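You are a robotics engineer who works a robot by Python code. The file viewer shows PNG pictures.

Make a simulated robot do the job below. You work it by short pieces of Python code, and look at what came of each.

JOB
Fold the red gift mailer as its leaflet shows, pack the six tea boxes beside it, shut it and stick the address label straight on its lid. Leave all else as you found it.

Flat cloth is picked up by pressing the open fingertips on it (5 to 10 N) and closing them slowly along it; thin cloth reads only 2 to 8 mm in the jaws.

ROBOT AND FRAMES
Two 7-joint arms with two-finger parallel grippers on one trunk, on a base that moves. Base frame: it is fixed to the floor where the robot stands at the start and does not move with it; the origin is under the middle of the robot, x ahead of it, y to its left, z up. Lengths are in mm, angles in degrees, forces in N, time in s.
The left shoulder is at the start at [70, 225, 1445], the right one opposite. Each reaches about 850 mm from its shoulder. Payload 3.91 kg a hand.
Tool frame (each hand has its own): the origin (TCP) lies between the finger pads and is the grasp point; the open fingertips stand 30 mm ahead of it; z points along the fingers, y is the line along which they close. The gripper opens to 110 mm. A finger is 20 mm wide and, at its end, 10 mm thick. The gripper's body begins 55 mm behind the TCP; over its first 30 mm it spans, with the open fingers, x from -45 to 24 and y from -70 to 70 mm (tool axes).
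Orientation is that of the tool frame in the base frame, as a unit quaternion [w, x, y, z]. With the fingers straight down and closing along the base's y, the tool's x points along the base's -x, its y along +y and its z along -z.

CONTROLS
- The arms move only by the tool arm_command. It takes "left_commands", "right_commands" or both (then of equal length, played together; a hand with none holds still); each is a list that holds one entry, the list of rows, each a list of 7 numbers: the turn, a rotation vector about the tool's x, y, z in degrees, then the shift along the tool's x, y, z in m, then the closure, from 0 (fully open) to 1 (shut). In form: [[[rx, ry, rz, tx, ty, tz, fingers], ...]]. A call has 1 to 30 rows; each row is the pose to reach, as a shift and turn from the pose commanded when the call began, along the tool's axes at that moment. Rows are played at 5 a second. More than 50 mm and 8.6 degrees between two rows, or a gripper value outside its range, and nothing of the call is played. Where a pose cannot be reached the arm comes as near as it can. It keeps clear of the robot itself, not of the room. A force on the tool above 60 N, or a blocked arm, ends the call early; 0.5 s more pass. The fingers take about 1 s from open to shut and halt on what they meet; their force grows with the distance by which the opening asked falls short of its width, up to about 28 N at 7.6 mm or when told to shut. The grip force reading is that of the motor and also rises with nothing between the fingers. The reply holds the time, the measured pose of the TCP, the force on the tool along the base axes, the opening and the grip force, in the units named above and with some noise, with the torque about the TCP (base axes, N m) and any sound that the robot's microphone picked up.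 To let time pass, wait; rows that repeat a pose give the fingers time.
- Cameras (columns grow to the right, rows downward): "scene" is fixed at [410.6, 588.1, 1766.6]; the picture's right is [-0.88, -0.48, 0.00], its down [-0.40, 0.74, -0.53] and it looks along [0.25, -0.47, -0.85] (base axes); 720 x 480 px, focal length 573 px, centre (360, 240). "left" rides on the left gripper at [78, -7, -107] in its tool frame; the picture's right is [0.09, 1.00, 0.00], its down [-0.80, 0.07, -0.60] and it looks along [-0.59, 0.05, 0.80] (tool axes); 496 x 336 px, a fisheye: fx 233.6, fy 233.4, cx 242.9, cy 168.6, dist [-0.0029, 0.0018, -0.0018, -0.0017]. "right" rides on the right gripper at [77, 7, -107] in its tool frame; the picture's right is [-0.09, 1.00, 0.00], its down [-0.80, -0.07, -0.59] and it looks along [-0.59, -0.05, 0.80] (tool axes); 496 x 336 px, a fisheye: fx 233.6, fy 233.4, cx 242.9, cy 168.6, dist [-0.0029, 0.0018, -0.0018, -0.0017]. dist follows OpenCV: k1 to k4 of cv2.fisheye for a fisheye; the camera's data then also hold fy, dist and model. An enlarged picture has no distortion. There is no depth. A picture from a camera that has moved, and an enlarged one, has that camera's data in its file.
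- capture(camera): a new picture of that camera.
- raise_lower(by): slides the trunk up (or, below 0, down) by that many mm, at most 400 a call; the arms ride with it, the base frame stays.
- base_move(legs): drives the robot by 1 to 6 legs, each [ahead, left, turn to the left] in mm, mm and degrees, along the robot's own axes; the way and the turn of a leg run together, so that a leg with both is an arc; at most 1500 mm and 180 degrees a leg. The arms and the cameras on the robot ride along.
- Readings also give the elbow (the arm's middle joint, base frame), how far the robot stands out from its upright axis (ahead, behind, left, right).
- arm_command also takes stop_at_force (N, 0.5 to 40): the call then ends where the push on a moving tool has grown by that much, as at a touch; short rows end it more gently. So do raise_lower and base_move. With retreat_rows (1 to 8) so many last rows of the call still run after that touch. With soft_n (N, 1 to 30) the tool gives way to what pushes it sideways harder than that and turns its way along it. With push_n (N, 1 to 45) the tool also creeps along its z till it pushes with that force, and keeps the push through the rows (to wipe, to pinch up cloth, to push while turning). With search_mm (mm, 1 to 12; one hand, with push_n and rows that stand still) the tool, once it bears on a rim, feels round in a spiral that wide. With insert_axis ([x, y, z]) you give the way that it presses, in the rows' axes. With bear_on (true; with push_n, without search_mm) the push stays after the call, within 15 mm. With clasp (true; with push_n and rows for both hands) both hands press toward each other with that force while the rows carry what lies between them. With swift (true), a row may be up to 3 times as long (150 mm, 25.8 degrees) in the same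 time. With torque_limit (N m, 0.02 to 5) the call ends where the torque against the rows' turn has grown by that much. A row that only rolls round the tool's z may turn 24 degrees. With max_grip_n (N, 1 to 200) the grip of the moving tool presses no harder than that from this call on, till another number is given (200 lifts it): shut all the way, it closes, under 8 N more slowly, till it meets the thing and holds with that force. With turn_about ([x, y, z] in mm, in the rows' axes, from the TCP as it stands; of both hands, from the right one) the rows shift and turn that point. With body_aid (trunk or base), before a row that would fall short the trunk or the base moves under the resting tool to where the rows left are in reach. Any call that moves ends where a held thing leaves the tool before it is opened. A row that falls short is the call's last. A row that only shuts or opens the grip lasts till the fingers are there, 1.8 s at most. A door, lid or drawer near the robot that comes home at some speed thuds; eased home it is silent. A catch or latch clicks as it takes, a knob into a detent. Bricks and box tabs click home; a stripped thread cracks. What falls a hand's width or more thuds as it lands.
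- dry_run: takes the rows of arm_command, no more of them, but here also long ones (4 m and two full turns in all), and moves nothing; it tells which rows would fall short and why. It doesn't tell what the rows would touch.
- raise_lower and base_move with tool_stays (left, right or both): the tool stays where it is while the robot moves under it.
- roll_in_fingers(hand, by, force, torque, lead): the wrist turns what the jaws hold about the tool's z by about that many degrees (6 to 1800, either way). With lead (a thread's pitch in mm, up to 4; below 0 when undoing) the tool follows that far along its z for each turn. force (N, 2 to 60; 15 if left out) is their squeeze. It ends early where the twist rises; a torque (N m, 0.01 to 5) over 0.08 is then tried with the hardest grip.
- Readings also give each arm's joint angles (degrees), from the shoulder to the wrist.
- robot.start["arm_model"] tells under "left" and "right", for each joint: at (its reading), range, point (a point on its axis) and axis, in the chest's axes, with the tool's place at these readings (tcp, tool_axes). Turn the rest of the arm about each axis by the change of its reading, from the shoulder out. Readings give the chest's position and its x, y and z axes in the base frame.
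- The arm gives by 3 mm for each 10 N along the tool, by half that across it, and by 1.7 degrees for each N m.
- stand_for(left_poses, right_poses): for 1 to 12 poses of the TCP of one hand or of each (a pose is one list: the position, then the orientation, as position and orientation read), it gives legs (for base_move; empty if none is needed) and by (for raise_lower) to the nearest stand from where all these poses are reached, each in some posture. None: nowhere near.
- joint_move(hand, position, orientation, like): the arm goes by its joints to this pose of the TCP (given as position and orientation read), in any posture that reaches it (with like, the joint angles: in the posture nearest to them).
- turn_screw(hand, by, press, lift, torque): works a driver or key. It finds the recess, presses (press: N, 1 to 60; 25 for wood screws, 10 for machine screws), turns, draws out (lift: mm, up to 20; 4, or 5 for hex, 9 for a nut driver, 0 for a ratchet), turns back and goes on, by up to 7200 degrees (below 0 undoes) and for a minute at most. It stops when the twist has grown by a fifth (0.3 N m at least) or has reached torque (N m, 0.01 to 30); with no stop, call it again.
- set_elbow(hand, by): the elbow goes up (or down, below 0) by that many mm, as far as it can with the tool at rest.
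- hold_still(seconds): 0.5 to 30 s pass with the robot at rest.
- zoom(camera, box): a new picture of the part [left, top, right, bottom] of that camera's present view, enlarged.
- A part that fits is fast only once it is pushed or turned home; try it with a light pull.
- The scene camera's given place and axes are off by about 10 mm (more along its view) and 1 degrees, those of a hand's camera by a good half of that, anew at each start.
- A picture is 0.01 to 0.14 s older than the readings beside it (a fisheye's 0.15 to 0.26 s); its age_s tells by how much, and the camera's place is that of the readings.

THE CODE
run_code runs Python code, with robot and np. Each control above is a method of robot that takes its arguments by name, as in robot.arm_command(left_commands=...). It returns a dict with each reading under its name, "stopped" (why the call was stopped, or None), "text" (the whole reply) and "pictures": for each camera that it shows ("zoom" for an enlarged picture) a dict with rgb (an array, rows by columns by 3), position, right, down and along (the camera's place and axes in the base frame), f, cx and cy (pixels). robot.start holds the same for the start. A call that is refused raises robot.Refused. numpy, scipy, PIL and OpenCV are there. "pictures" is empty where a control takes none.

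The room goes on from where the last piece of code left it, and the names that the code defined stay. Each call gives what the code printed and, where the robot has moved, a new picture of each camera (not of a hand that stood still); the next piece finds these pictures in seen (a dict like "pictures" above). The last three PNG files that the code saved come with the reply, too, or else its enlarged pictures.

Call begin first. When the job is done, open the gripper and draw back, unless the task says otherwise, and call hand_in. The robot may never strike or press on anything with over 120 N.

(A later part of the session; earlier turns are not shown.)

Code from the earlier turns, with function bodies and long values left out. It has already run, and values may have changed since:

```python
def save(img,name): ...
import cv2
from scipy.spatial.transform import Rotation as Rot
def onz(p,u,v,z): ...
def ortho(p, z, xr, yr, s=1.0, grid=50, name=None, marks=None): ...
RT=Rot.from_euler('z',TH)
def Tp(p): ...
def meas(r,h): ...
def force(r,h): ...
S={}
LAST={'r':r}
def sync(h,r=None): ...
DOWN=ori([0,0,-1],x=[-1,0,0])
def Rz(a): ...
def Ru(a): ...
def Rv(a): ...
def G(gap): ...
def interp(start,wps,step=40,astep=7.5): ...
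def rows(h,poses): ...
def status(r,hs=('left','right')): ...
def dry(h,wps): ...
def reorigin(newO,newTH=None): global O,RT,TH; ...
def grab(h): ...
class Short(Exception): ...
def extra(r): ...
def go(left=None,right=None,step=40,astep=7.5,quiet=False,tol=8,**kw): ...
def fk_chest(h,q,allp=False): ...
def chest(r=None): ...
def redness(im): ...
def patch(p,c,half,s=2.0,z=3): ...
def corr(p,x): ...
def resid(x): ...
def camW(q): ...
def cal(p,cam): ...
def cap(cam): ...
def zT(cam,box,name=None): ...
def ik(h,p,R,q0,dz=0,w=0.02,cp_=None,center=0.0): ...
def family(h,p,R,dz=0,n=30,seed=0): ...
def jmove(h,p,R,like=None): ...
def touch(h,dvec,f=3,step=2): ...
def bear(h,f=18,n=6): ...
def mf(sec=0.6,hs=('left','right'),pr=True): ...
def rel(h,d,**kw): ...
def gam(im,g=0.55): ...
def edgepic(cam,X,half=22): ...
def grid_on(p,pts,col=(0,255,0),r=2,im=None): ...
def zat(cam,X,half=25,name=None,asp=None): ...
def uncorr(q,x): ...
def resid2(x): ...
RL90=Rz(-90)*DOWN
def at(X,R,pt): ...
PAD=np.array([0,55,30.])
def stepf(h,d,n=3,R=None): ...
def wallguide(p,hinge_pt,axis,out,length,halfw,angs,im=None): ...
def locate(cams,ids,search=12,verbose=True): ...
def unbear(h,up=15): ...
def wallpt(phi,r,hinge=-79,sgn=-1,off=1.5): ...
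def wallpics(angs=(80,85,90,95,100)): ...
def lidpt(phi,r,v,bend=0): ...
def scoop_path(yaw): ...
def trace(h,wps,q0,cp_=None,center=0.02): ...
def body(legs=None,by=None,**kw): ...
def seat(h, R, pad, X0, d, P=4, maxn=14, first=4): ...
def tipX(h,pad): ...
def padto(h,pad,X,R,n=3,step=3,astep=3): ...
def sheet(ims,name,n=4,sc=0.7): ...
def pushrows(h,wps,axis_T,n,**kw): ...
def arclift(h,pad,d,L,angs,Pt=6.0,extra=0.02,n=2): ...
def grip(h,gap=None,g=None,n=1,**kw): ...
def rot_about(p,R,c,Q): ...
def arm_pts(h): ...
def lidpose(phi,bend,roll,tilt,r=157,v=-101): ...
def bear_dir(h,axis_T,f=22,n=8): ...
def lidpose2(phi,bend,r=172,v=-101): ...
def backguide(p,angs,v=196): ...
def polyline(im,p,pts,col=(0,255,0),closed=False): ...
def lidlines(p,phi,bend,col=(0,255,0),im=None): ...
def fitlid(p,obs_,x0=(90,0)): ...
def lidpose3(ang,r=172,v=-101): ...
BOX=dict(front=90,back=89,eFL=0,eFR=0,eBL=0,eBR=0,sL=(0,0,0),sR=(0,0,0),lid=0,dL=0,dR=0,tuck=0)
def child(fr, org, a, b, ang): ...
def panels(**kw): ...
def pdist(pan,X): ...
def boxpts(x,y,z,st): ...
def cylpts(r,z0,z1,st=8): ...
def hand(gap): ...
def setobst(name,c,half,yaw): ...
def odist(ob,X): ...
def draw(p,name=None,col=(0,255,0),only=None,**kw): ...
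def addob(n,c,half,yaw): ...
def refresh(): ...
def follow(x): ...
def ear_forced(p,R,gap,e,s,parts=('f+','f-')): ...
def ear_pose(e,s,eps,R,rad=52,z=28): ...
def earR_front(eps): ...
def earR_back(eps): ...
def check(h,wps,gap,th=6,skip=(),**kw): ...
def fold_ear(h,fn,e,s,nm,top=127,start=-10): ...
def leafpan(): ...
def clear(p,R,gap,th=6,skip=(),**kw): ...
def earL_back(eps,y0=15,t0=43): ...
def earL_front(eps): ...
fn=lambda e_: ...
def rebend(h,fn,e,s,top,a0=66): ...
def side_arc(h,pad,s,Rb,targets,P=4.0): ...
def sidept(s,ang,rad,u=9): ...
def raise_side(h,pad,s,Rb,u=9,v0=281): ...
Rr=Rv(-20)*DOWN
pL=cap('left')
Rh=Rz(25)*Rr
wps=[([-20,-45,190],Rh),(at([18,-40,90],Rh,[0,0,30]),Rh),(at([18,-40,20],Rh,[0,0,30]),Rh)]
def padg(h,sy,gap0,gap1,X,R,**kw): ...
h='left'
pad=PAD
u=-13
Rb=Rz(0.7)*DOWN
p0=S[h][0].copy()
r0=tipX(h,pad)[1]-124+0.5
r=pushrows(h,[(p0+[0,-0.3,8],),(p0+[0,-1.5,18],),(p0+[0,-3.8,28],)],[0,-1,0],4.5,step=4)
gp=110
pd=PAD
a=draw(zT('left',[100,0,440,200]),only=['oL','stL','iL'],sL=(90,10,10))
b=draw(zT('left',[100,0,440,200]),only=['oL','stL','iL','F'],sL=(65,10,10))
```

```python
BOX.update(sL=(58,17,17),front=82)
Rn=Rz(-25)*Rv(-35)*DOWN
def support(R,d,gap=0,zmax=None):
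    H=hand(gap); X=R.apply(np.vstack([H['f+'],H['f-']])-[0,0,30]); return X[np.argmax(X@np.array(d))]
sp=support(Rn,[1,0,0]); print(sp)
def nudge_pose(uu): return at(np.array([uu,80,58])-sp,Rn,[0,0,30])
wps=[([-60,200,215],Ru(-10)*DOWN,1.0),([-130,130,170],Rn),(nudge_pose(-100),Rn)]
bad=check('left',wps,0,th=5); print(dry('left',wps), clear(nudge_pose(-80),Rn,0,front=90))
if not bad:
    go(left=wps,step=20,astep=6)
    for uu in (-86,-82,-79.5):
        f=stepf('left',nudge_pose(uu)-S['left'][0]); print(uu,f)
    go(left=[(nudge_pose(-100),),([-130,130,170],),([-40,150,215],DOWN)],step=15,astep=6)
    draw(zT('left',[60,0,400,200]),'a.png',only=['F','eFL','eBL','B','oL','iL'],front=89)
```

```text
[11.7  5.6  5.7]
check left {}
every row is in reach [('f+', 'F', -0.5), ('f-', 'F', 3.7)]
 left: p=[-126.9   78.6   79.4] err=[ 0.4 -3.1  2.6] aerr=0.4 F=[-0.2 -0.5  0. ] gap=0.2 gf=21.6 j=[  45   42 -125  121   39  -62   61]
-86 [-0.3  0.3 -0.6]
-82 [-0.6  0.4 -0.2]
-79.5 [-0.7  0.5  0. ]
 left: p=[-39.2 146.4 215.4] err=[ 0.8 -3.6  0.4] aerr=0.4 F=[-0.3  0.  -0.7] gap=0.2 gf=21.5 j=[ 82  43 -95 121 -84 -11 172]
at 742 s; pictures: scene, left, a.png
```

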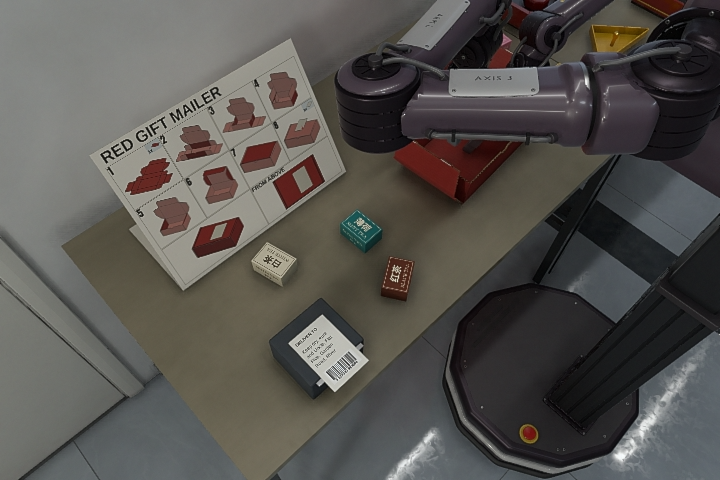

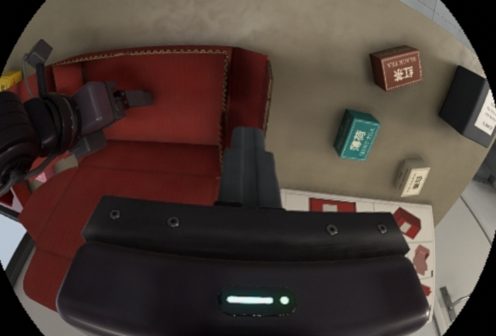

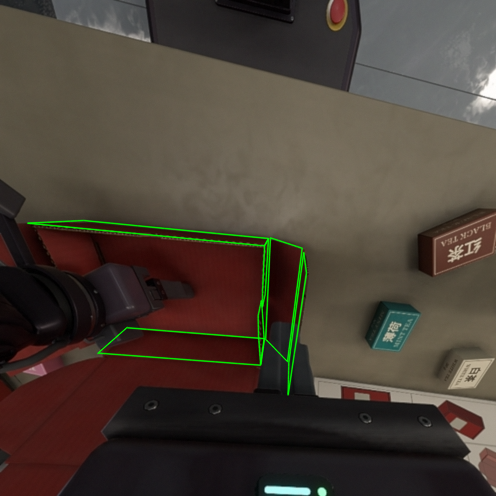

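```python
BOX.update(front=89)
def rollstep(h,s,Q,g0,g1,tilt,u=0,Rb=DOWN,step=5):
    f=padg(h,-s,g0,g1,[u,s*Q[0],Q[1]],Ru(-s*tilt)*Rb,step=step); print(Q,g1,f,'gap',LAST['r'][h+'_finger_gap'],'gf',LAST['r'][h+'_grip_force'],'j7',LAST['r'][h+'_joint angles'][6]); return f
R=Ru(-18)*DOWN; QL=np.array([0,-40,30.])
wps=[(at([-10,192,175],R,QL),R,G(80)),(at([0,190,120],R,QL),R)]
bad=check('left',wps,80)
go(left=wps,step=15,astep=6)
for Q in ((150,118),(122,120),(103,114),(90,102),(82,87),(80,74)):
    f=rollstep('left',1,Q,80,80,16)
    if np.linalg.norm(f)>7: break
zT('left',[100,0,400,200],'a.png')
```

```text
check left {}
 left: p=[  0.8 234.9 135. ] err=[ 0.8 -2.4 -1.2] aerr=0.1 F=[-0.5  0.1  0.3] gap=79.7 gf=0.0 j=[ 68  66 -96 109 -55  -4 132]
(150, 118) 80 [-0.8  0.3  0.5] gap 79.7 gf 0.0 j7 139.4
(122, 120) 80 [-0.2  0.4 -0.4] gap 79.7 gf 0.0 j7 143.2
(103, 114) 80 [-0.1  0.1  0.3] gap 79.7 gf 0.0 j7 144.9
(90, 102) 80 [ 1.  -0.3  1.6] gap 79.6 gf 0.9 j7 145.1
(82, 87) 80 [0.3 1.5 1.7] gap 79.5 gf 0.0 j7 144.4
(80, 74) 80 [0.6 0.7 2.1] gap 79.8 gf 0.2 j7 143.6
at 754 s; pictures: scene, left, a.png
```

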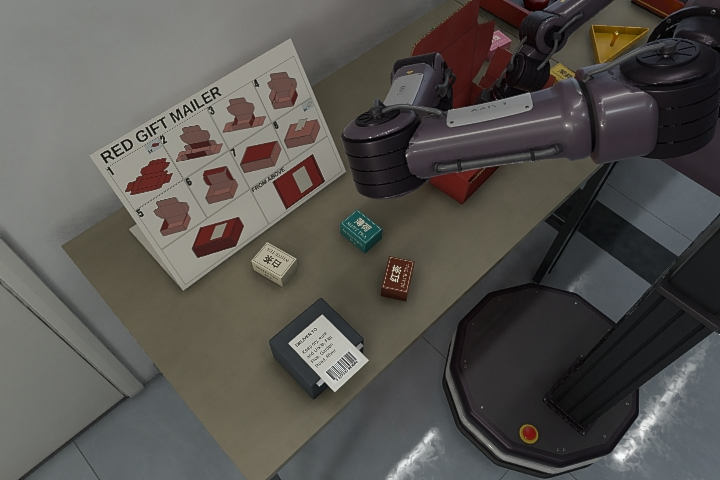

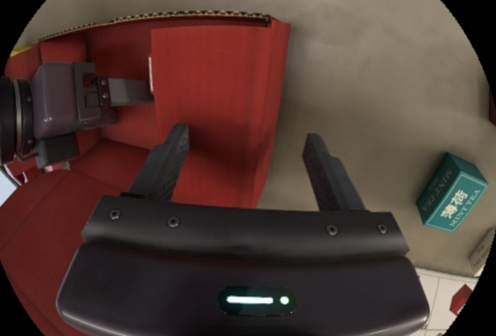

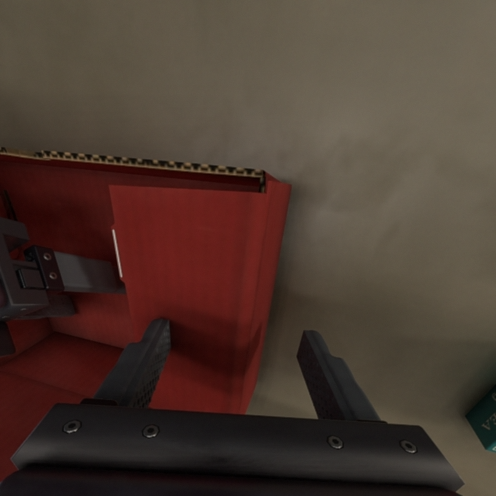

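```python
g0=80
for Q,g1,t in (((81,63),64,11),((84,52),50,6),((88,42),40,3),((94,31),33,0),((102,25),25,0)):
    f=rollstep('left',1,Q,g0,g1,t,step=4); g0=g1
    if np.linalg.norm(f)>9: break
zT('left',[130,0,370,200],'a.png'); zT('right',[330,60,496,226],'b.png')
```

```text
(81, 63) 64 [ 0.1 -0.7  1.7] gap 63.8 gf 1.0 j7 147.9
(84, 52) 50 [ 0.4 -0.7  2.2] gap 49.7 gf 0.3 j7 151.8
(88, 42) 40 [0.2 2.5 4.2] gap 40.9 gf 2.5 j7 153.5
(94, 31) 33 [0.4 4.4 5.9] gap 33.9 gf 3.1 j7 154.8
(102, 25) 25 [0.  4.1 5.5] gap 26.0 gf 3.4 j7 153.8
at 760 s; pictures: scene, left, a.png, b.png
```

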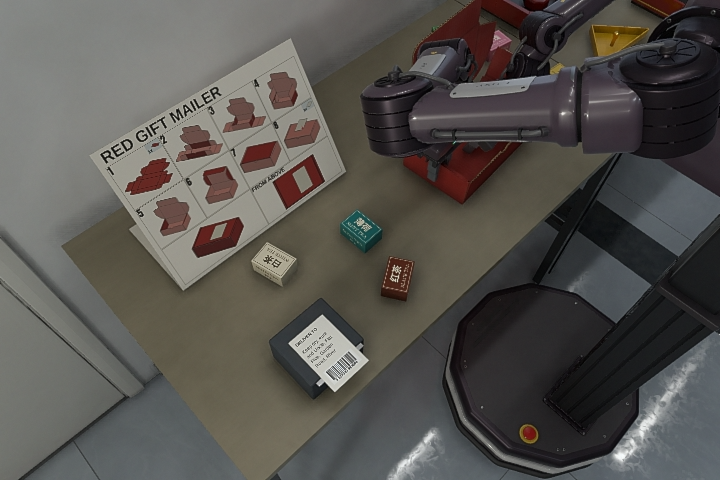

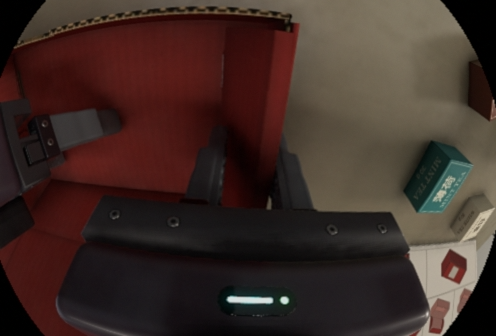

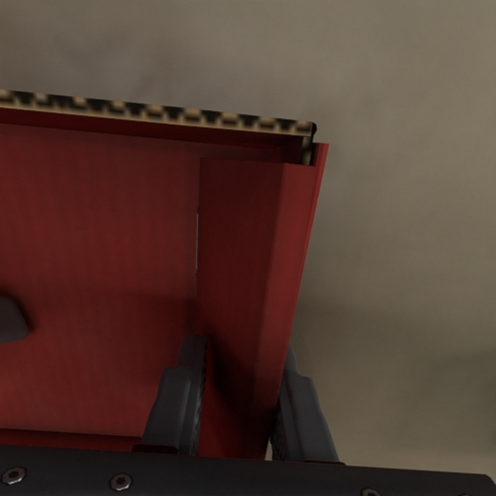

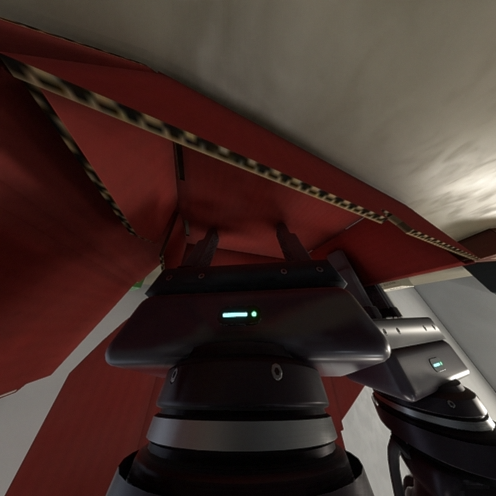

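```python
for Q,g1 in (((108,26),20),((112,26.5),15),((116,26.5),10.5)):
    f=rollstep('left',1,Q,g0,g1,0,step=2); g0=g1
    if np.linalg.norm(f)>14: break
zT('left',[170,0,330,160],'a.png'); mf()
```

```text
(108, 26) 20 [0.6 2.7 1.7] gap 23.5 gf 13.6 j7 153.2
(112, 26.5) 15 [-0.3  1.8  0.3] gap 22.2 gf 23.5 j7 153.0
(116, 26.5) 10.5 [-0.9  0.3  2.6] gap 20.6 gf 25.1 j7 152.6
   left p [  1.1 115.6  58.5] cmd [  0.  121.2  56.5] meanF [-0.49, 1.09, 2.96]
   right p [  9.8 -42.6  36. ] cmd [  9.2 -43.6  33.9] meanF [-2.86, -3.38, 26.84]
at 764 s; pictures: scene, left, a.png
```

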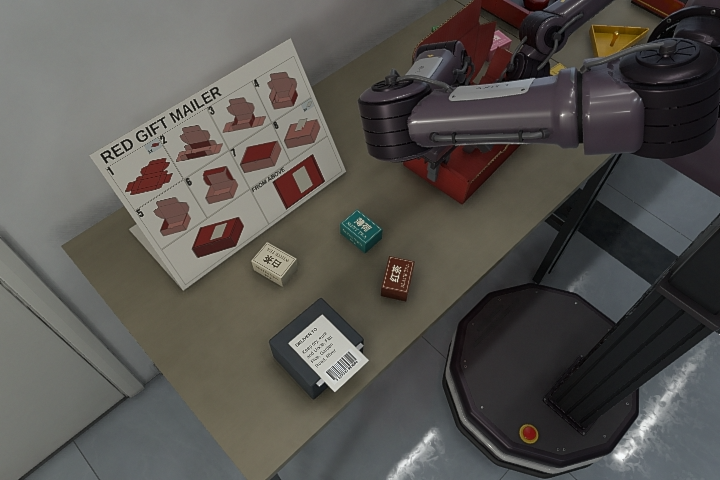

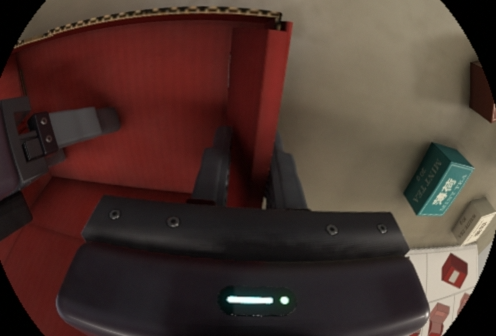

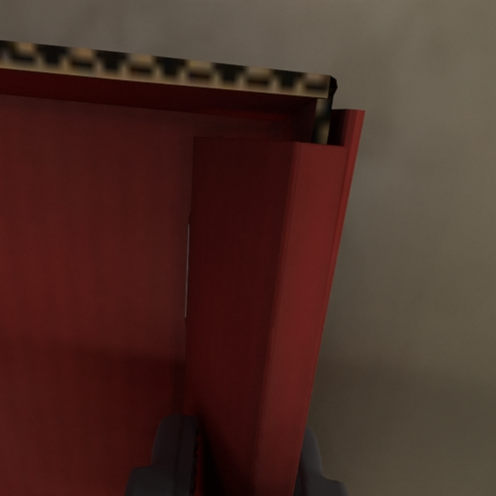

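```python
z=zT('left',[200,0,310,110]); save(cv2.resize(gam(z['rgb']),None,fx=2,fy=2,interpolation=cv2.INTER_CUBIC),'a.png'); print(z['position'])
z1=zT('left',[170,0,330,160])
for nm,px_,zz in (('outer crease',(345,146),76),('inner crease',(292,143),77),('inner bottom',(192,137),4),('outer top',(363,110),75),('tab',(188,225),3),('tab2',(185,317),3),('front top corner',(335,80),74.5),('ear top',(322,130),72)):
    print(nm,onz(z1,*px_,zz))
print(LAST['r']['text'])
```

```text
[-79.8 109.9 166.9]
outer crease [-76.5 124.3  76. ]
inner crease [-76.3 116.9  77. ]
inner bottom [-72.7  98.1   4. ]
outer top [-80.6 126.   75. ]
tab [-53.2  97.8   3. ]
tab2 [-28.9  97.9   3. ]
front top corner [-83.4 121.7  74.5]
ear top [-77.9 121.3  72. ]
clock: 764.1
left_position: [625.6, -158.2, 858.0]
left_orientation: [-0.001, 0.113, 0.994, -0.01]
left_ft_force: [0.2, 0.5, 2.4]
left_mean force: [-0.23, 1.17, 2.96]
left_wrist_torque: [-0.46, 0.14, 0.0]
left_finger_gap: 20.5
left_grip_force: 24.5
left_joint angles: [66.2, 30.9, -103.1, 92.1, -63.9, -20.7, 152.6]
left_elbow: [613.2, 112.0, 1235.9]
right_position: [598.1, -314.2, 835.5]
right_orientation: [0.178, -0.102, 0.979, 0.019]
right_ft_force: [-3.2, -2.7, 27.7]
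right_mean force: [-3.55, -2.64, 26.84]
right_still pressing with: 28
right_wrist_torque: [-0.38, 0.01, 0.04]
right_finger_gap: 80.0
right_grip_force: 0.0
right_joint angles: [59.2, 30.6, -105.1, 94.4, -37.4, -37.1, 108.4]
right_elbow: [384.0, -574.9, 1209.9]
trunk travel left (down, up): [-846.0, 94.0]
robot x, y, heading: [205.7, -143.0, -17.2]
stands out: [488.0, 265.0, 435.0, 434.0]
chest position: [209.5, -142.0, 1349.5]
chest axes: [[0.9554, -0.2955, -0.001], [0.2955, 0.9554, 0.0], [0.0009, -0.0003, 1.0]]
stops so far: 2
at 764 s; pictures: a.png
```

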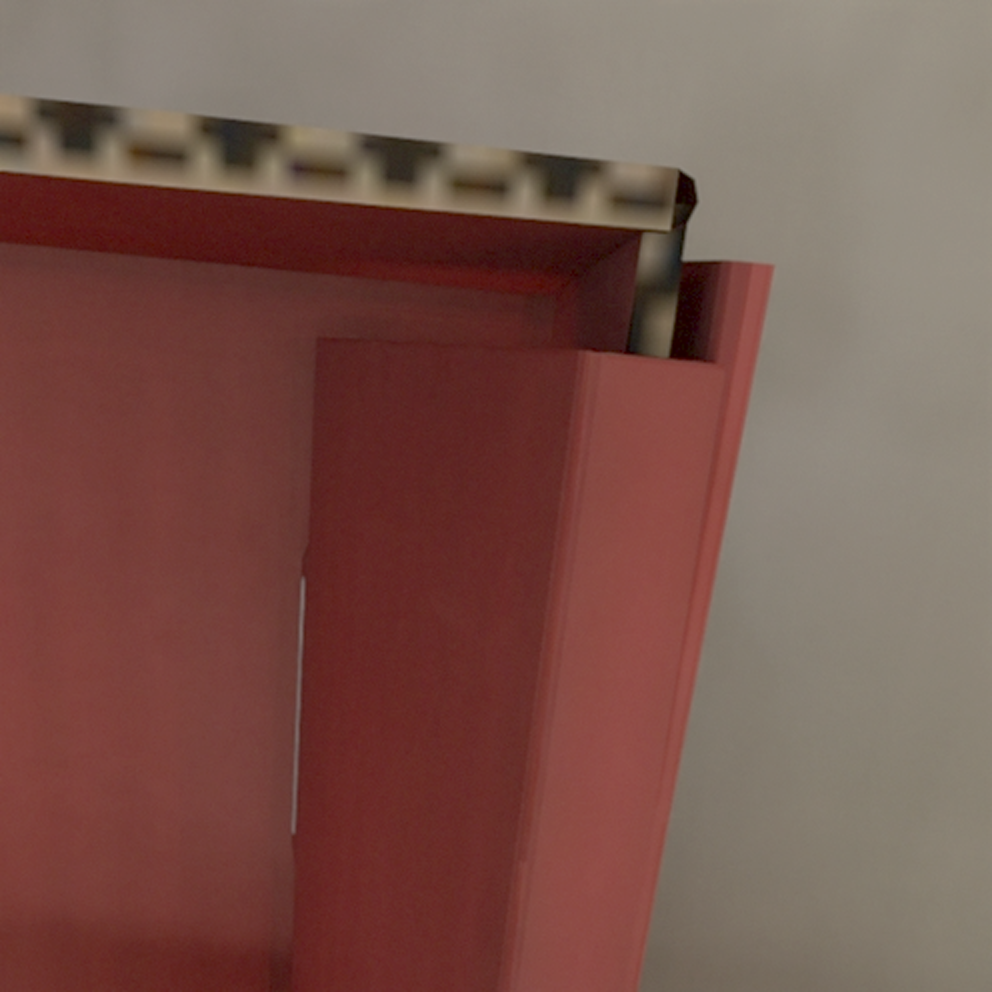

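```python
r=robot.hold_still(seconds=0.5); LAST['r']=r; sync('left')
r=go(left=[(None,None,G(27))]*3,quiet=True); print(meas(r,'left')[0],S['left'][0],r['left_finger_gap'])
sync('left'); 
f=padg('left',1,27,27,[0,126.3,18],DOWN,step=3); print(f)
g0=27
for g1,t,zz in ((23,0,18),(19,4,18.5),(15,8,19)):
    f=padg('left',1,g0,g1,[0,126.0,zz],Ru(-t)*DOWN,step=3); g0=g1; r=LAST['r']; print(g1,t,f,r['left_finger_gap'],r['left_grip_force'],meas(r,'left')[0]-S['left'][0])
z1=zT('left',[170,0,330,160],'a.png')
```

```text
[ -0.3 116.   56.3] [  1.1 115.6  58.6] 27.5
[-0.1 -0.8  0.5]
23 0 [-0.4 -2.8  0.2] 25.1 4.1 [0.9 1.3 1.4]
19 4 [-0.5 -4.5  0. ] 20.3 6.1 [2.6 0.7 1.1]
15 8 [-0.2 -5.6 -0.2] 17.5 8.4 [ 1.5 -1.5  1.4]
at 770 s; pictures: scene, left, a.png
```

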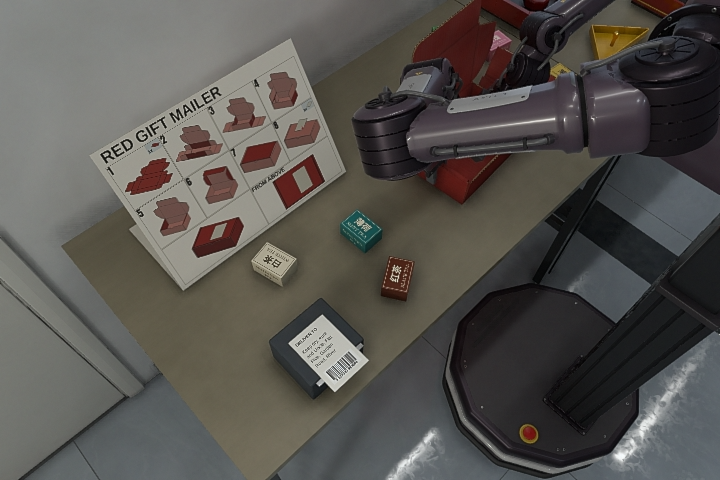

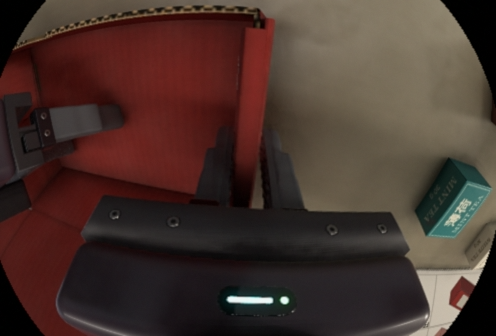

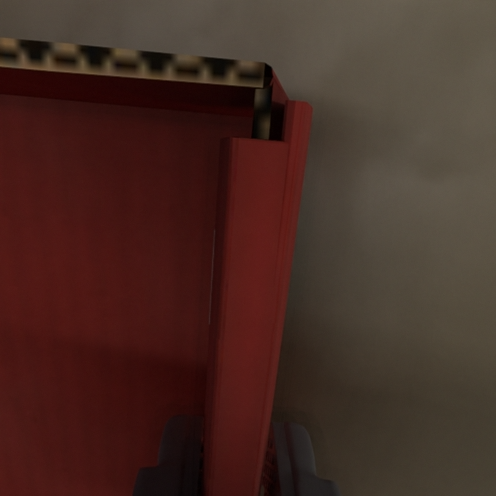

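```python
def gstep(h,s,g0,g1,t,v,zz,u=0):
    f=padg(h,s,g0,g1,[u,s*v,zz],Ru(-s*t)*DOWN,step=3); r=LAST['r']; print(g1,t,f,r[h+'_finger_gap'],r[h+'_grip_force'],meas(r,h)[0]-S[h][0]); return g1
for g1,t,v,zz in ((22,4,126.5,17),(22,0,126.5,14),(16,0,126,14),(12,3,125.8,14.5),(9,5,125.6,15)):
    g0=gstep('left',1,g0,g1,t,v,zz)
z1=zT('left',[170,0,330,160]); save(gam(z1['rgb']),'a.png')
```

```text
22 4 [-0.1  0.4 -0.1] 22.3 0.0 [0.7 1.9 1.5]
22 0 [-0.1 -0.3  0.5] 22.3 0.0 [0.8 1.9 1.2]
16 0 [-0.9 -2.2 -0.1] 17.5 7.9 [ 0.5 -0.3  1.3]
12 3 [ 1.  -4.8 -2.7] 14.1 7.3 [ 0.9 -0.9  0.5]
9 5 [ 0.5 -7.6 -3. ] 12.9 13.4 [ 0.3 -2.2 -0.3]
at 775 s; pictures: scene, left, a.png
```

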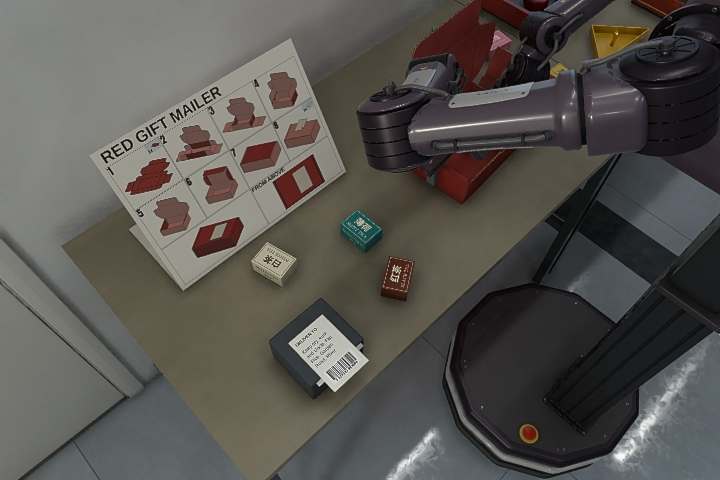

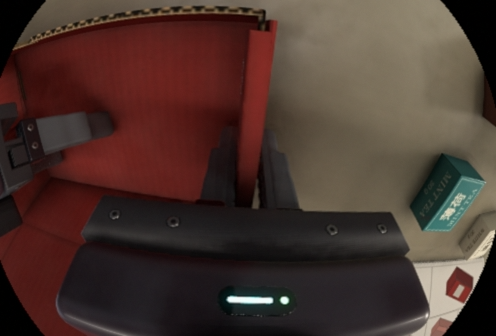

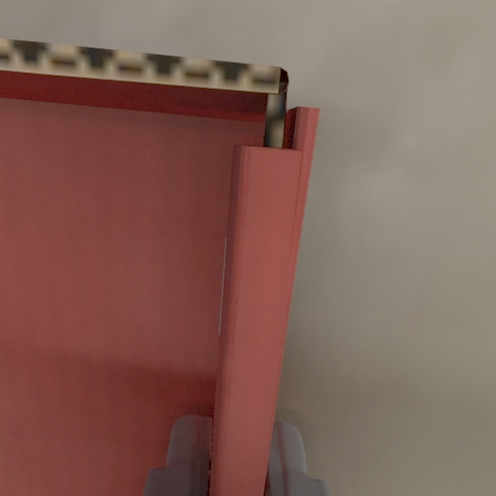

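```python
for g1,t,v,zz in ((17,2,126.5,14),(17,0,126.5,13),(10,0,125.6,13),(6,1,123.8,13)):
    g0=gstep('left',1,g0,g1,t,v,zz)
z1=zT('left',[170,0,330,160]); save(gam(z1['rgb']),'a.png')
```

```text
17 2 [-0.1  0.1 -0.1] 16.8 0.1 [0.6 1.9 1.4]
17 0 [ 0.1 -0.2 -0.3] 16.8 0.0 [0.9 2.3 1.5]
10 0 [-0.   0.2  0.2] 10.0 0.9 [1.4 2.2 1.4]
  >> ['heard: click, click']
6 1 [-0.1 -0.7 -0. ] 9.1 14.8 [1.4 1.6 1.4]
at 779 s; pictures: scene, left, a.png
```

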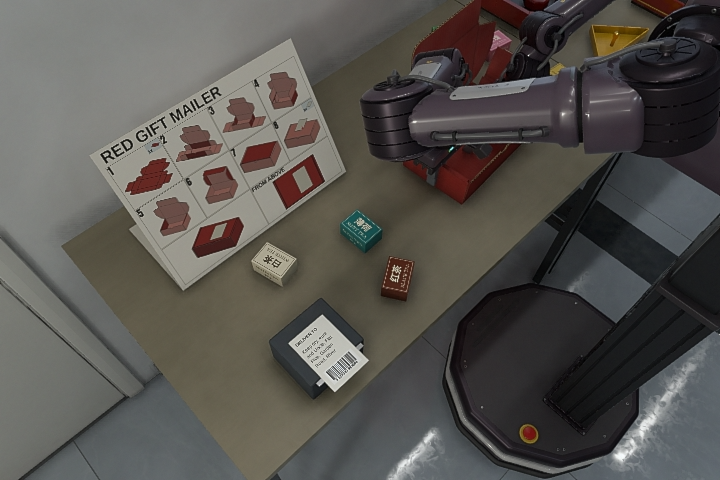

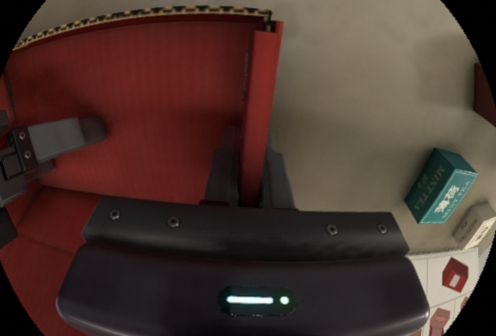

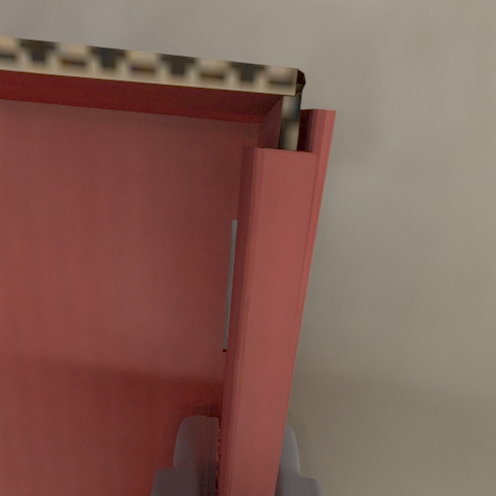

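```python
go(left=[(None,DOWN,G(36))]*3,quiet=True)
go(left=[([0,121,125],DOWN),([-10,95,135],)],step=15)
BOX.update(sL=(90,90,90),front=87)
z1=zT('left',[130,0,400,200]); save(np.hstack([gam(z1['rgb']),draw(z1,only=['F','oL','stL','iL','base'])]),'a.png')
```

```text
left: p=[ -9.7  96.2 137.2] err=[0.3 1.2 2.2] aerr=0.2 F=[-0.2 -1.1  0.1] gap=36.4 gf=0.1 j=[ 74  30 -99 102 -76 -17 165]
at 782 s; pictures: scene, left, a.png
```

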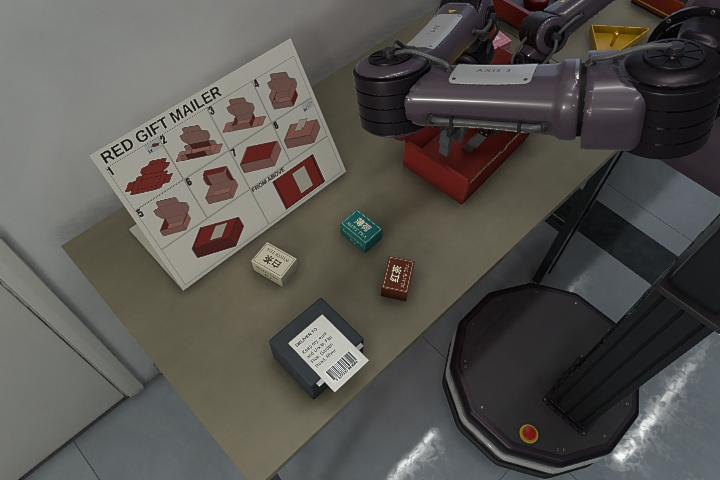

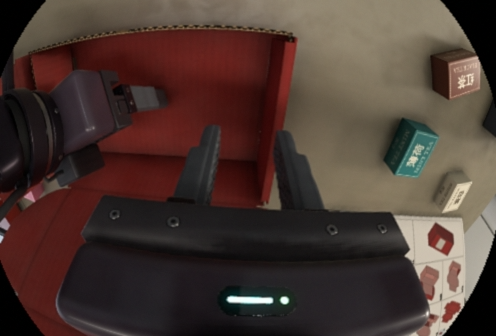

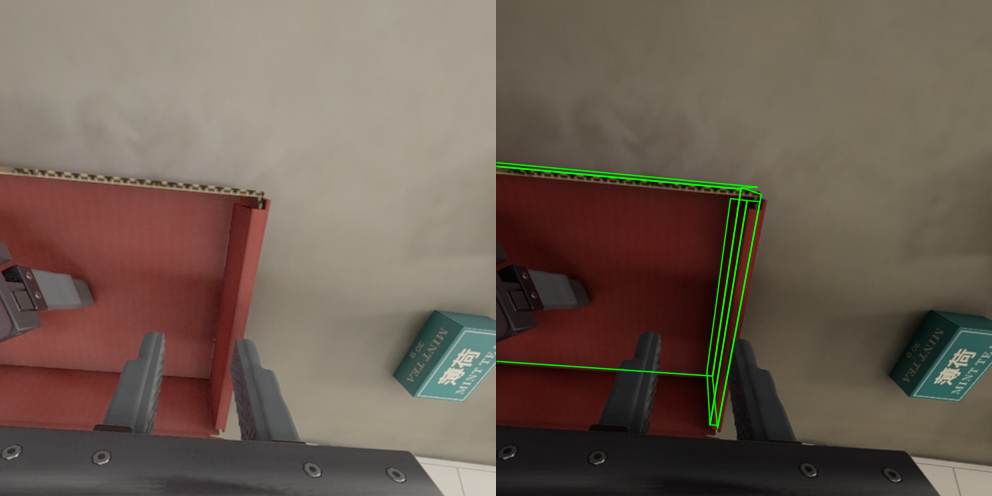

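```python
sync('left')
go(left=[([-5,120,140],Ru(-10)*RL90,G(80))],step=15,astep=6)
unbear('right')
R=Ru(18)*DOWN; QR=np.array([0,40,30.])
wps=[([0,-45,130],None),([-15,-70,215],Rz(15)*DOWN),(at([-10,-205,180],R,QR),R,G(80))]
bad=check('right',wps,80,skip=('table','base'))
go(right=wps,step=20,astep=6)
Rl=Ru(-10)*RL90
wps=[([0,72,130],Rl),(at([0,68,18],Rl,[0,0,30]),Rl)]
check('left',wps,80,th=8,skip=('table','base'))
go(left=wps,step=15); touch('left',[0,0,-20]); bear_dir('left',[0,0,-1],30)
z1=zT('right',[130,0,400,200]); save(np.hstack([gam(z1['rgb']),draw(z1,only=['F','B','oR','iR','eFR','eBR'])]),'a.png')
```

```text
left: p=[ -5.  119.7 138. ] err=[-0.  -0.3 -2. ] aerr=0.2 F=[-0.1 -0.3 -0.7] gap=79.7 gf=0.0 j=[  81   41 -109  108  -58  -11   67]
check right {}
 right: p=[  -8.8 -253.5  197.4] err=[ 1.2 -1.2  1.2] aerr=0.3 F=[-0.   0.2  0.2] gap=80.0 gf=0.0 j=[  85   68 -104  108  -62    7  125]
check left {}
 left: p=[ 2.  74.1 46.5] err=[ 2.   0.9 -1. ] aerr=0.5 F=[-1.3 -0.3 -0.5] gap=79.7 gf=0.0 j=[  70   27 -114   90  -48  -13   64]
  >> ["stopped in row 8 (left hand): the force on the tool changed by as much as was asked; the commanded pose now lies on the row's line, as far along as the tool got"]
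 left: p=[ 1.6 73.7 35.2] err=[0. 0. 0.] aerr=0.0 F=[-0.3  0.8 -0.9] gap=79.7 gf=0.1 j=[  69   26 -114   89  -47  -13   62]
  >> []
 left: p=[ 1.8 73.3 34.1] err=[0. 0. 0.] aerr=0.0 F=[-3.5  4.8 28.8] gap=79.3 gf=0.0 j=[  69   26 -114   88  -47  -13   62]
at 799 s; pictures: scene, right, left, a.png
```

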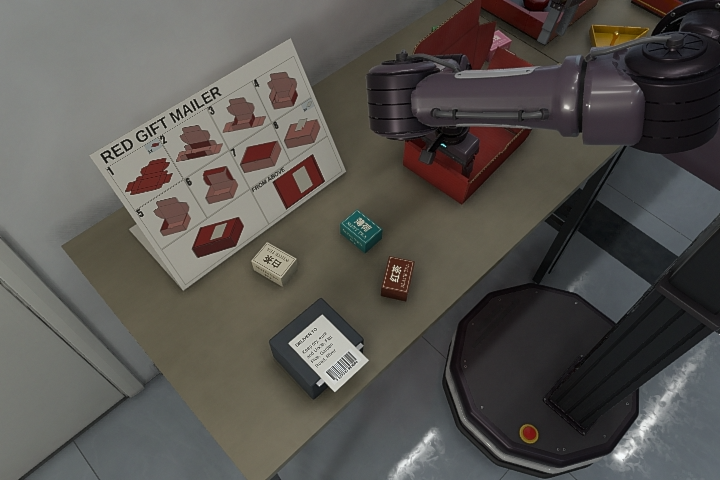

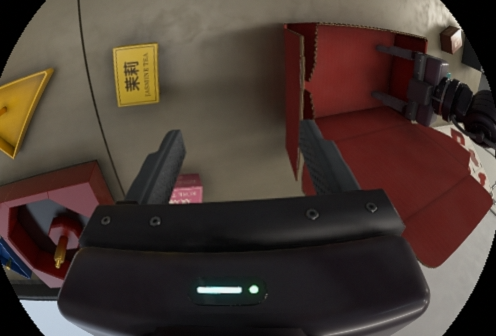

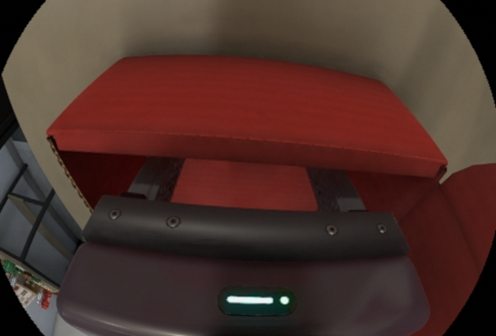

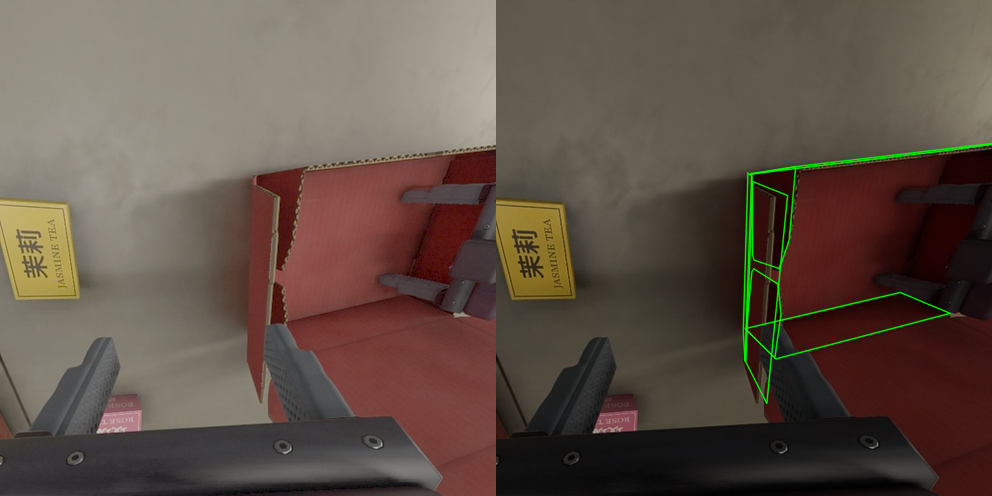

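```python
follow([0.5,1.6,0])
go(right=[(at([0,-208,120],R,QR),R)],step=15)
for Q in ((175,118),(150,118),(122,120),(103,114),(90,102),(82,87),(80,74)):
    f=rollstep('right',-1,Q,80,80,16)
    if np.linalg.norm(f)>6: break
zT('right',[100,0,400,200],'a.png')
```

```text
right: p=[   0.9 -257.4  138.5] err=[ 0.9 -2.1  2.3] aerr=0.2 F=[ 0.8  0.4 -0.3] gap=80.0 gf=0.2 j=[  78   62 -106   99  -55    6  120]
(175, 118) 80 [ 0.2 -0.8 -0.3] gap 80.0 gf 0.1 j7 126.3
(150, 118) 80 [ 0.  -0.7  0.7] gap 79.9 gf 0.0 j7 130.1
(122, 120) 80 [-0.1 -0.2 -0.6] gap 79.9 gf 0.1 j7 133.8
(103, 114) 80 [-0.3 -2.2  0.3] gap 79.9 gf 0.1 j7 135.7
(90, 102) 80 [ 1.1 -2.6  1.1] gap 79.9 gf 0.1 j7 136.5
(82, 87) 80 [ 0.9 -2.1  2.2] gap 79.4 gf 0.0 j7 136.0
(80, 74) 80 [ 0.8 -1.   2.6] gap 79.9 gf 0.1 j7 135.1
at 811 s; pictures: scene, right, a.png
```

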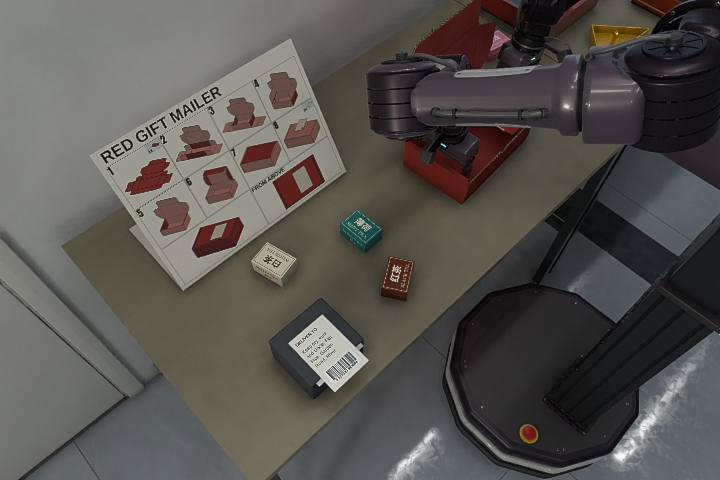

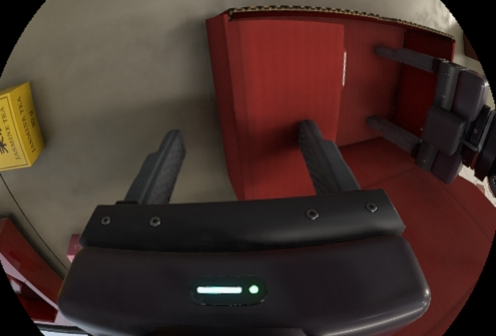

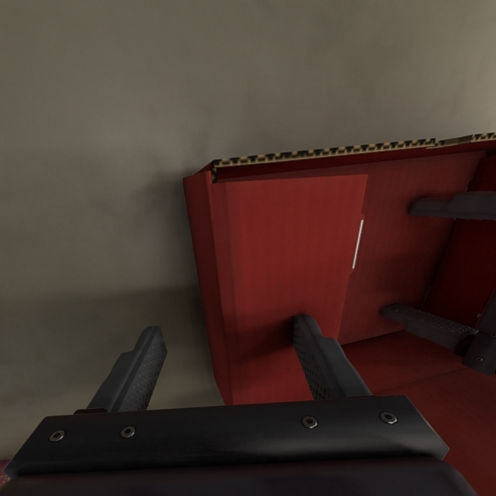

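```python
g0=80
for Q,g1,t in (((81,63),64,11),((84,52),50,6),((88,42),41,3),((93,31),35,0),((98,20),29,0)):
    f=rollstep('right',-1,Q,g0,g1,t,step=4); g0=g1
    if np.linalg.norm(f)>9: break
else:
  for g1,t,v,zz in ((29,0,126.5,16),(23,0,126,16),(19,4,126,16.5),(15,8,126,17),(22,4,126.5,16),(22,0,126.5,14),(16,0,126,14),(12,3,125.8,14.5),(9,5,125.6,15),(17,2,126.5,14),(17,0,126.5,13),(10,0,125.6,13),(6,1,123.8,13)):
    g0=gstep('right',-1,g0,g1,t,v,zz)
    if np.linalg.norm(force(LAST['r'],'right'))>14: break
z1=zT('right',[160,0,320,160]); save(gam(z1['rgb']),'a.png')
```

```text
(81, 63) 64 [1.3 0.4 2.5] gap 64.0 gf 0.4 j7 138.5
(84, 52) 50 [0.1 0.  3.5] gap 50.3 gf 1.1 j7 142.4
(88, 42) 41 [0.4 2.1 2.2] gap 40.5 gf 1.1 j7 144.2
(93, 31) 35 [-0.3  1.6  1.4] gap 35.3 gf 1.5 j7 145.4
(98, 20) 29 [0.2 1.3 1. ] gap 29.1 gf 1.3 j7 144.2
29 0 [-0.2  2.7  2.5] 29.1 1.7 [ 1.  -0.3  2.6]
23 0 [0.8 5.7 1.6] 25.8 10.0 [1.1 1.8 2.8]
19 4 [ 1.5  6.  -0.5] 20.9 9.3 [0.8 2.7 2. ]
15 8 [ 1.4  6.6 -2.7] 17.2 8.6 [1.4 1.7 1.6]
22 4 [ 0.1 -0.1 -0. ] 22.0 0.2 [ 0.5 -1.5  0.1]
22 0 [ 0.3 -0.2  0. ] 22.0 0.0 [ 0.5 -1.7  1. ]
16 0 [0.5 4.2 0.7] 17.5 6.0 [0.4 0.4 1. ]
12 3 [ 1.5  5.6 -0.2] 14.3 6.7 [0.4 1.7 0. ]
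9 5 [ 1.   8.8 -0.6] 13.1 14.8 [1.4 2.6 0.9]
17 2 [ 0.2  0.2 -0.2] 17.1 0.0 [ 2.  -2.3  0.6]
17 0 [ 0.1 -0.1  0. ] 17.1 0.1 [ 0.7 -1.1  0.8]
10 0 [0.  3.6 0. ] 11.6 4.9 [0.3 1.3 0.8]
6 1 [ 1.   5.1 -0.1] 9.9 11.7 [ 1.   1.4 -0.4]
at 831 s; pictures: scene, right, a.png
```

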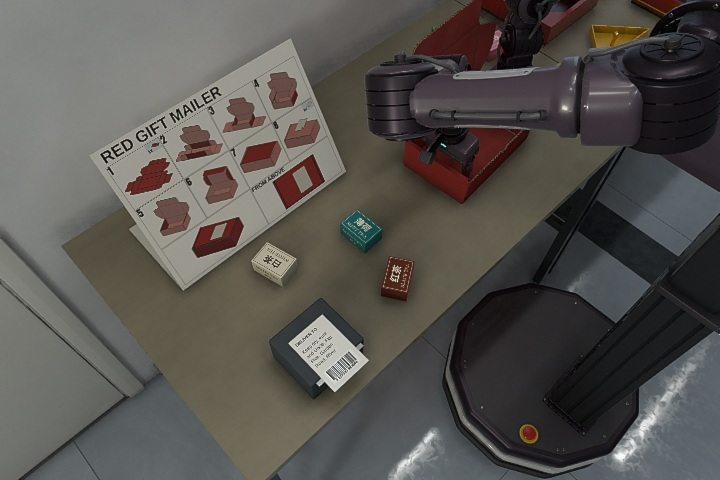

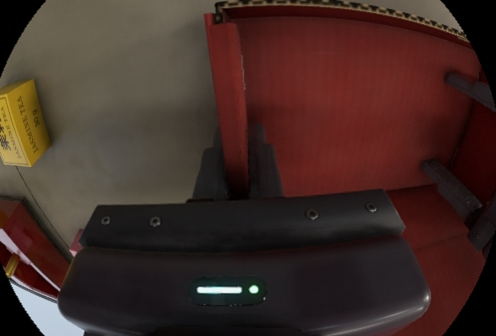

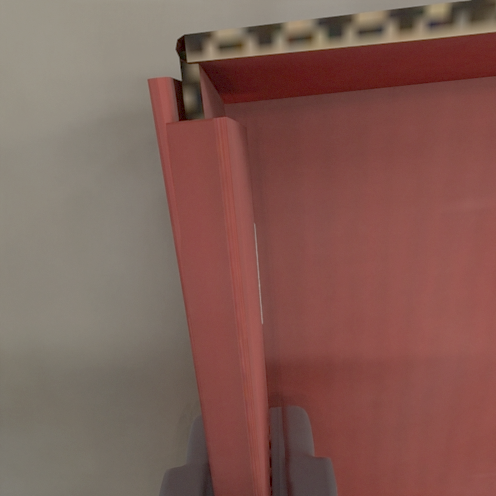

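```python
for g1,t,v,zz in ((15,0,126.5,12),(9,0,125,12),(4,0.5,122.5,12),(1,0.5,121,12)):
    g0=gstep('right',-1,g0,g1,t,v,zz)
z1=zT('right',[160,0,320,160]); save(gam(z1['rgb']),'a.png')
```

```text
15 0 [ 0.2 -0.1  0.1] 14.8 0.0 [ 0.1 -3.2  0.2]
  >> ['stopped in row 4 (right hand): the held thing left the tool; the commanded pose is now the measured one']
 right: p=[   0.4 -121.    42.5] err=[0. 0. 0.] aerr=0.0 F=[-1.  -0.2  0.9] gap=23.0 gf=0.1 j=[  70   29 -111   86  -58  -16  143]
Traceback (most recent call last):
  File "code97", line 2, in <module>
    g0=gstep('right',-1,g0,g1,t,v,zz)
  File "code91", line 2, in gstep
    f=padg(h,s,g0,g1,[u,s*v,zz],Ru(-s*t)*DOWN,step=3); r=LAST['r']; print(g1,t,f,r[h+'_finger_gap'],r[h+'_grip_force'],meas(r,h)[0]-S[h][0]); return g1
  File "code83", line 10, in padg
    r=go(**{h:wps+[wps[-1]]*2},quiet=True,tol=15); key=h+'_mean force'
  File "code13", line 19, in go
    status(r,P.keys()); raise Short('stopped: '+str(r['stopped']))
                        ^^^^^^^^^^^^^^^^^^^^^^^^^^^^^^^^^^^^^^^^^^
Short: stopped: stopped in row 4 (right hand): the held thing left the tool; the commanded pose is now the measured one
at 835 s; pictures: scene, right
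```

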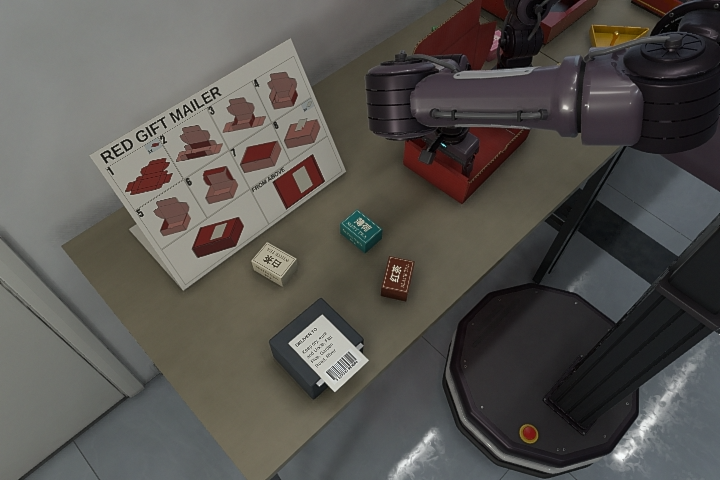

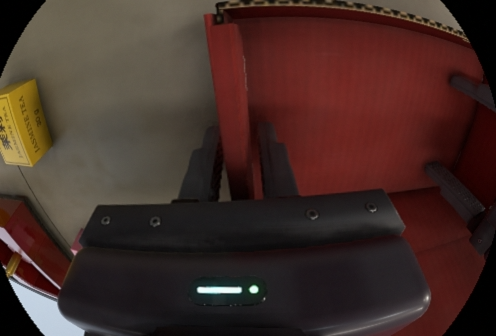

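```python
r=go(right=[([0,-120.5,42],DOWN,G(23))],quiet=True)
r=go(right=[(None,DOWN,1.0)]*4)
z1=zT('right',[160,0,320,160]); save(gam(z1['rgb']),'a.png')
```

```text
>> ['heard: click, click']
 right: p=[   1.  -120.8   41.6] err=[ 1.  -0.3 -0.4] aerr=0.1 F=[-0.8  0.1 -0.4] gap=8.9 gf=28.5 j=[  70   29 -111   86  -58  -16  142]
at 837 s; pictures: scene, right, a.png
```

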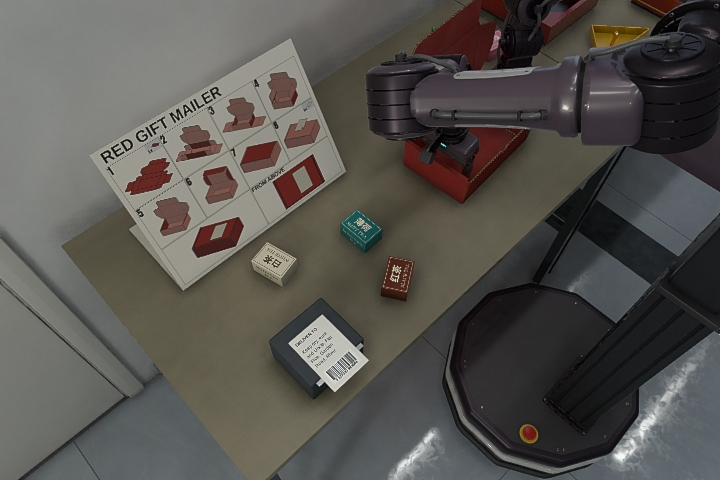

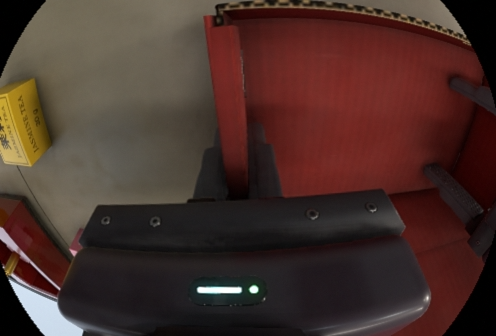

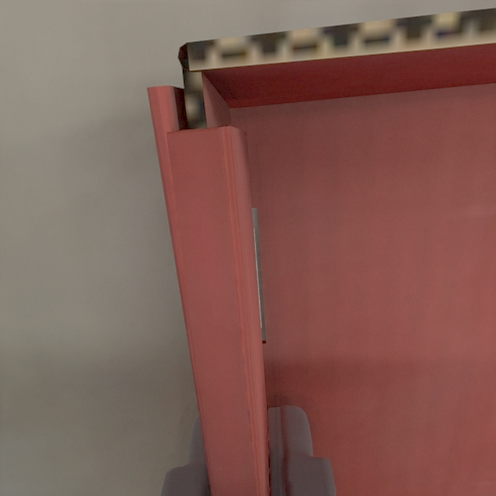

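```python
BOX.update(sR=(90,90,90))
go(right=[(None,DOWN,G(36))]*3,quiet=True)
go(right=[([0,-121,130],DOWN),([-20,-150,160],Rz(20)*DOWN,0.0)],step=15)
unbear('left'); go(left=[([0,80,140],),([-40,330,150],Rz(-10)*DOWN,0.0)],step=20,astep=6)
z=zT('scene',[370,0,580,215]); save(np.hstack([gam(z['rgb'],0.7),draw(z)]),'a.png')
```

```text
right: p=[ -18.5 -151.4  161. ] err=[ 1.5 -1.4  1. ] aerr=0.3 F=[0.5 0.4 0.6] gap=110.0 gf=0.1 j=[  83   41 -108  108  -70  -12  131]
 left: p=[-40.7 331.1 149. ] err=[-0.7  1.1 -1. ] aerr=0.1 F=[ 0.3 -0.8  0.4] gap=109.8 gf=0.0 j=[  81   76 -109  118  -66  -15  123]
at 848 s; pictures: scene, right, left, a.png
```

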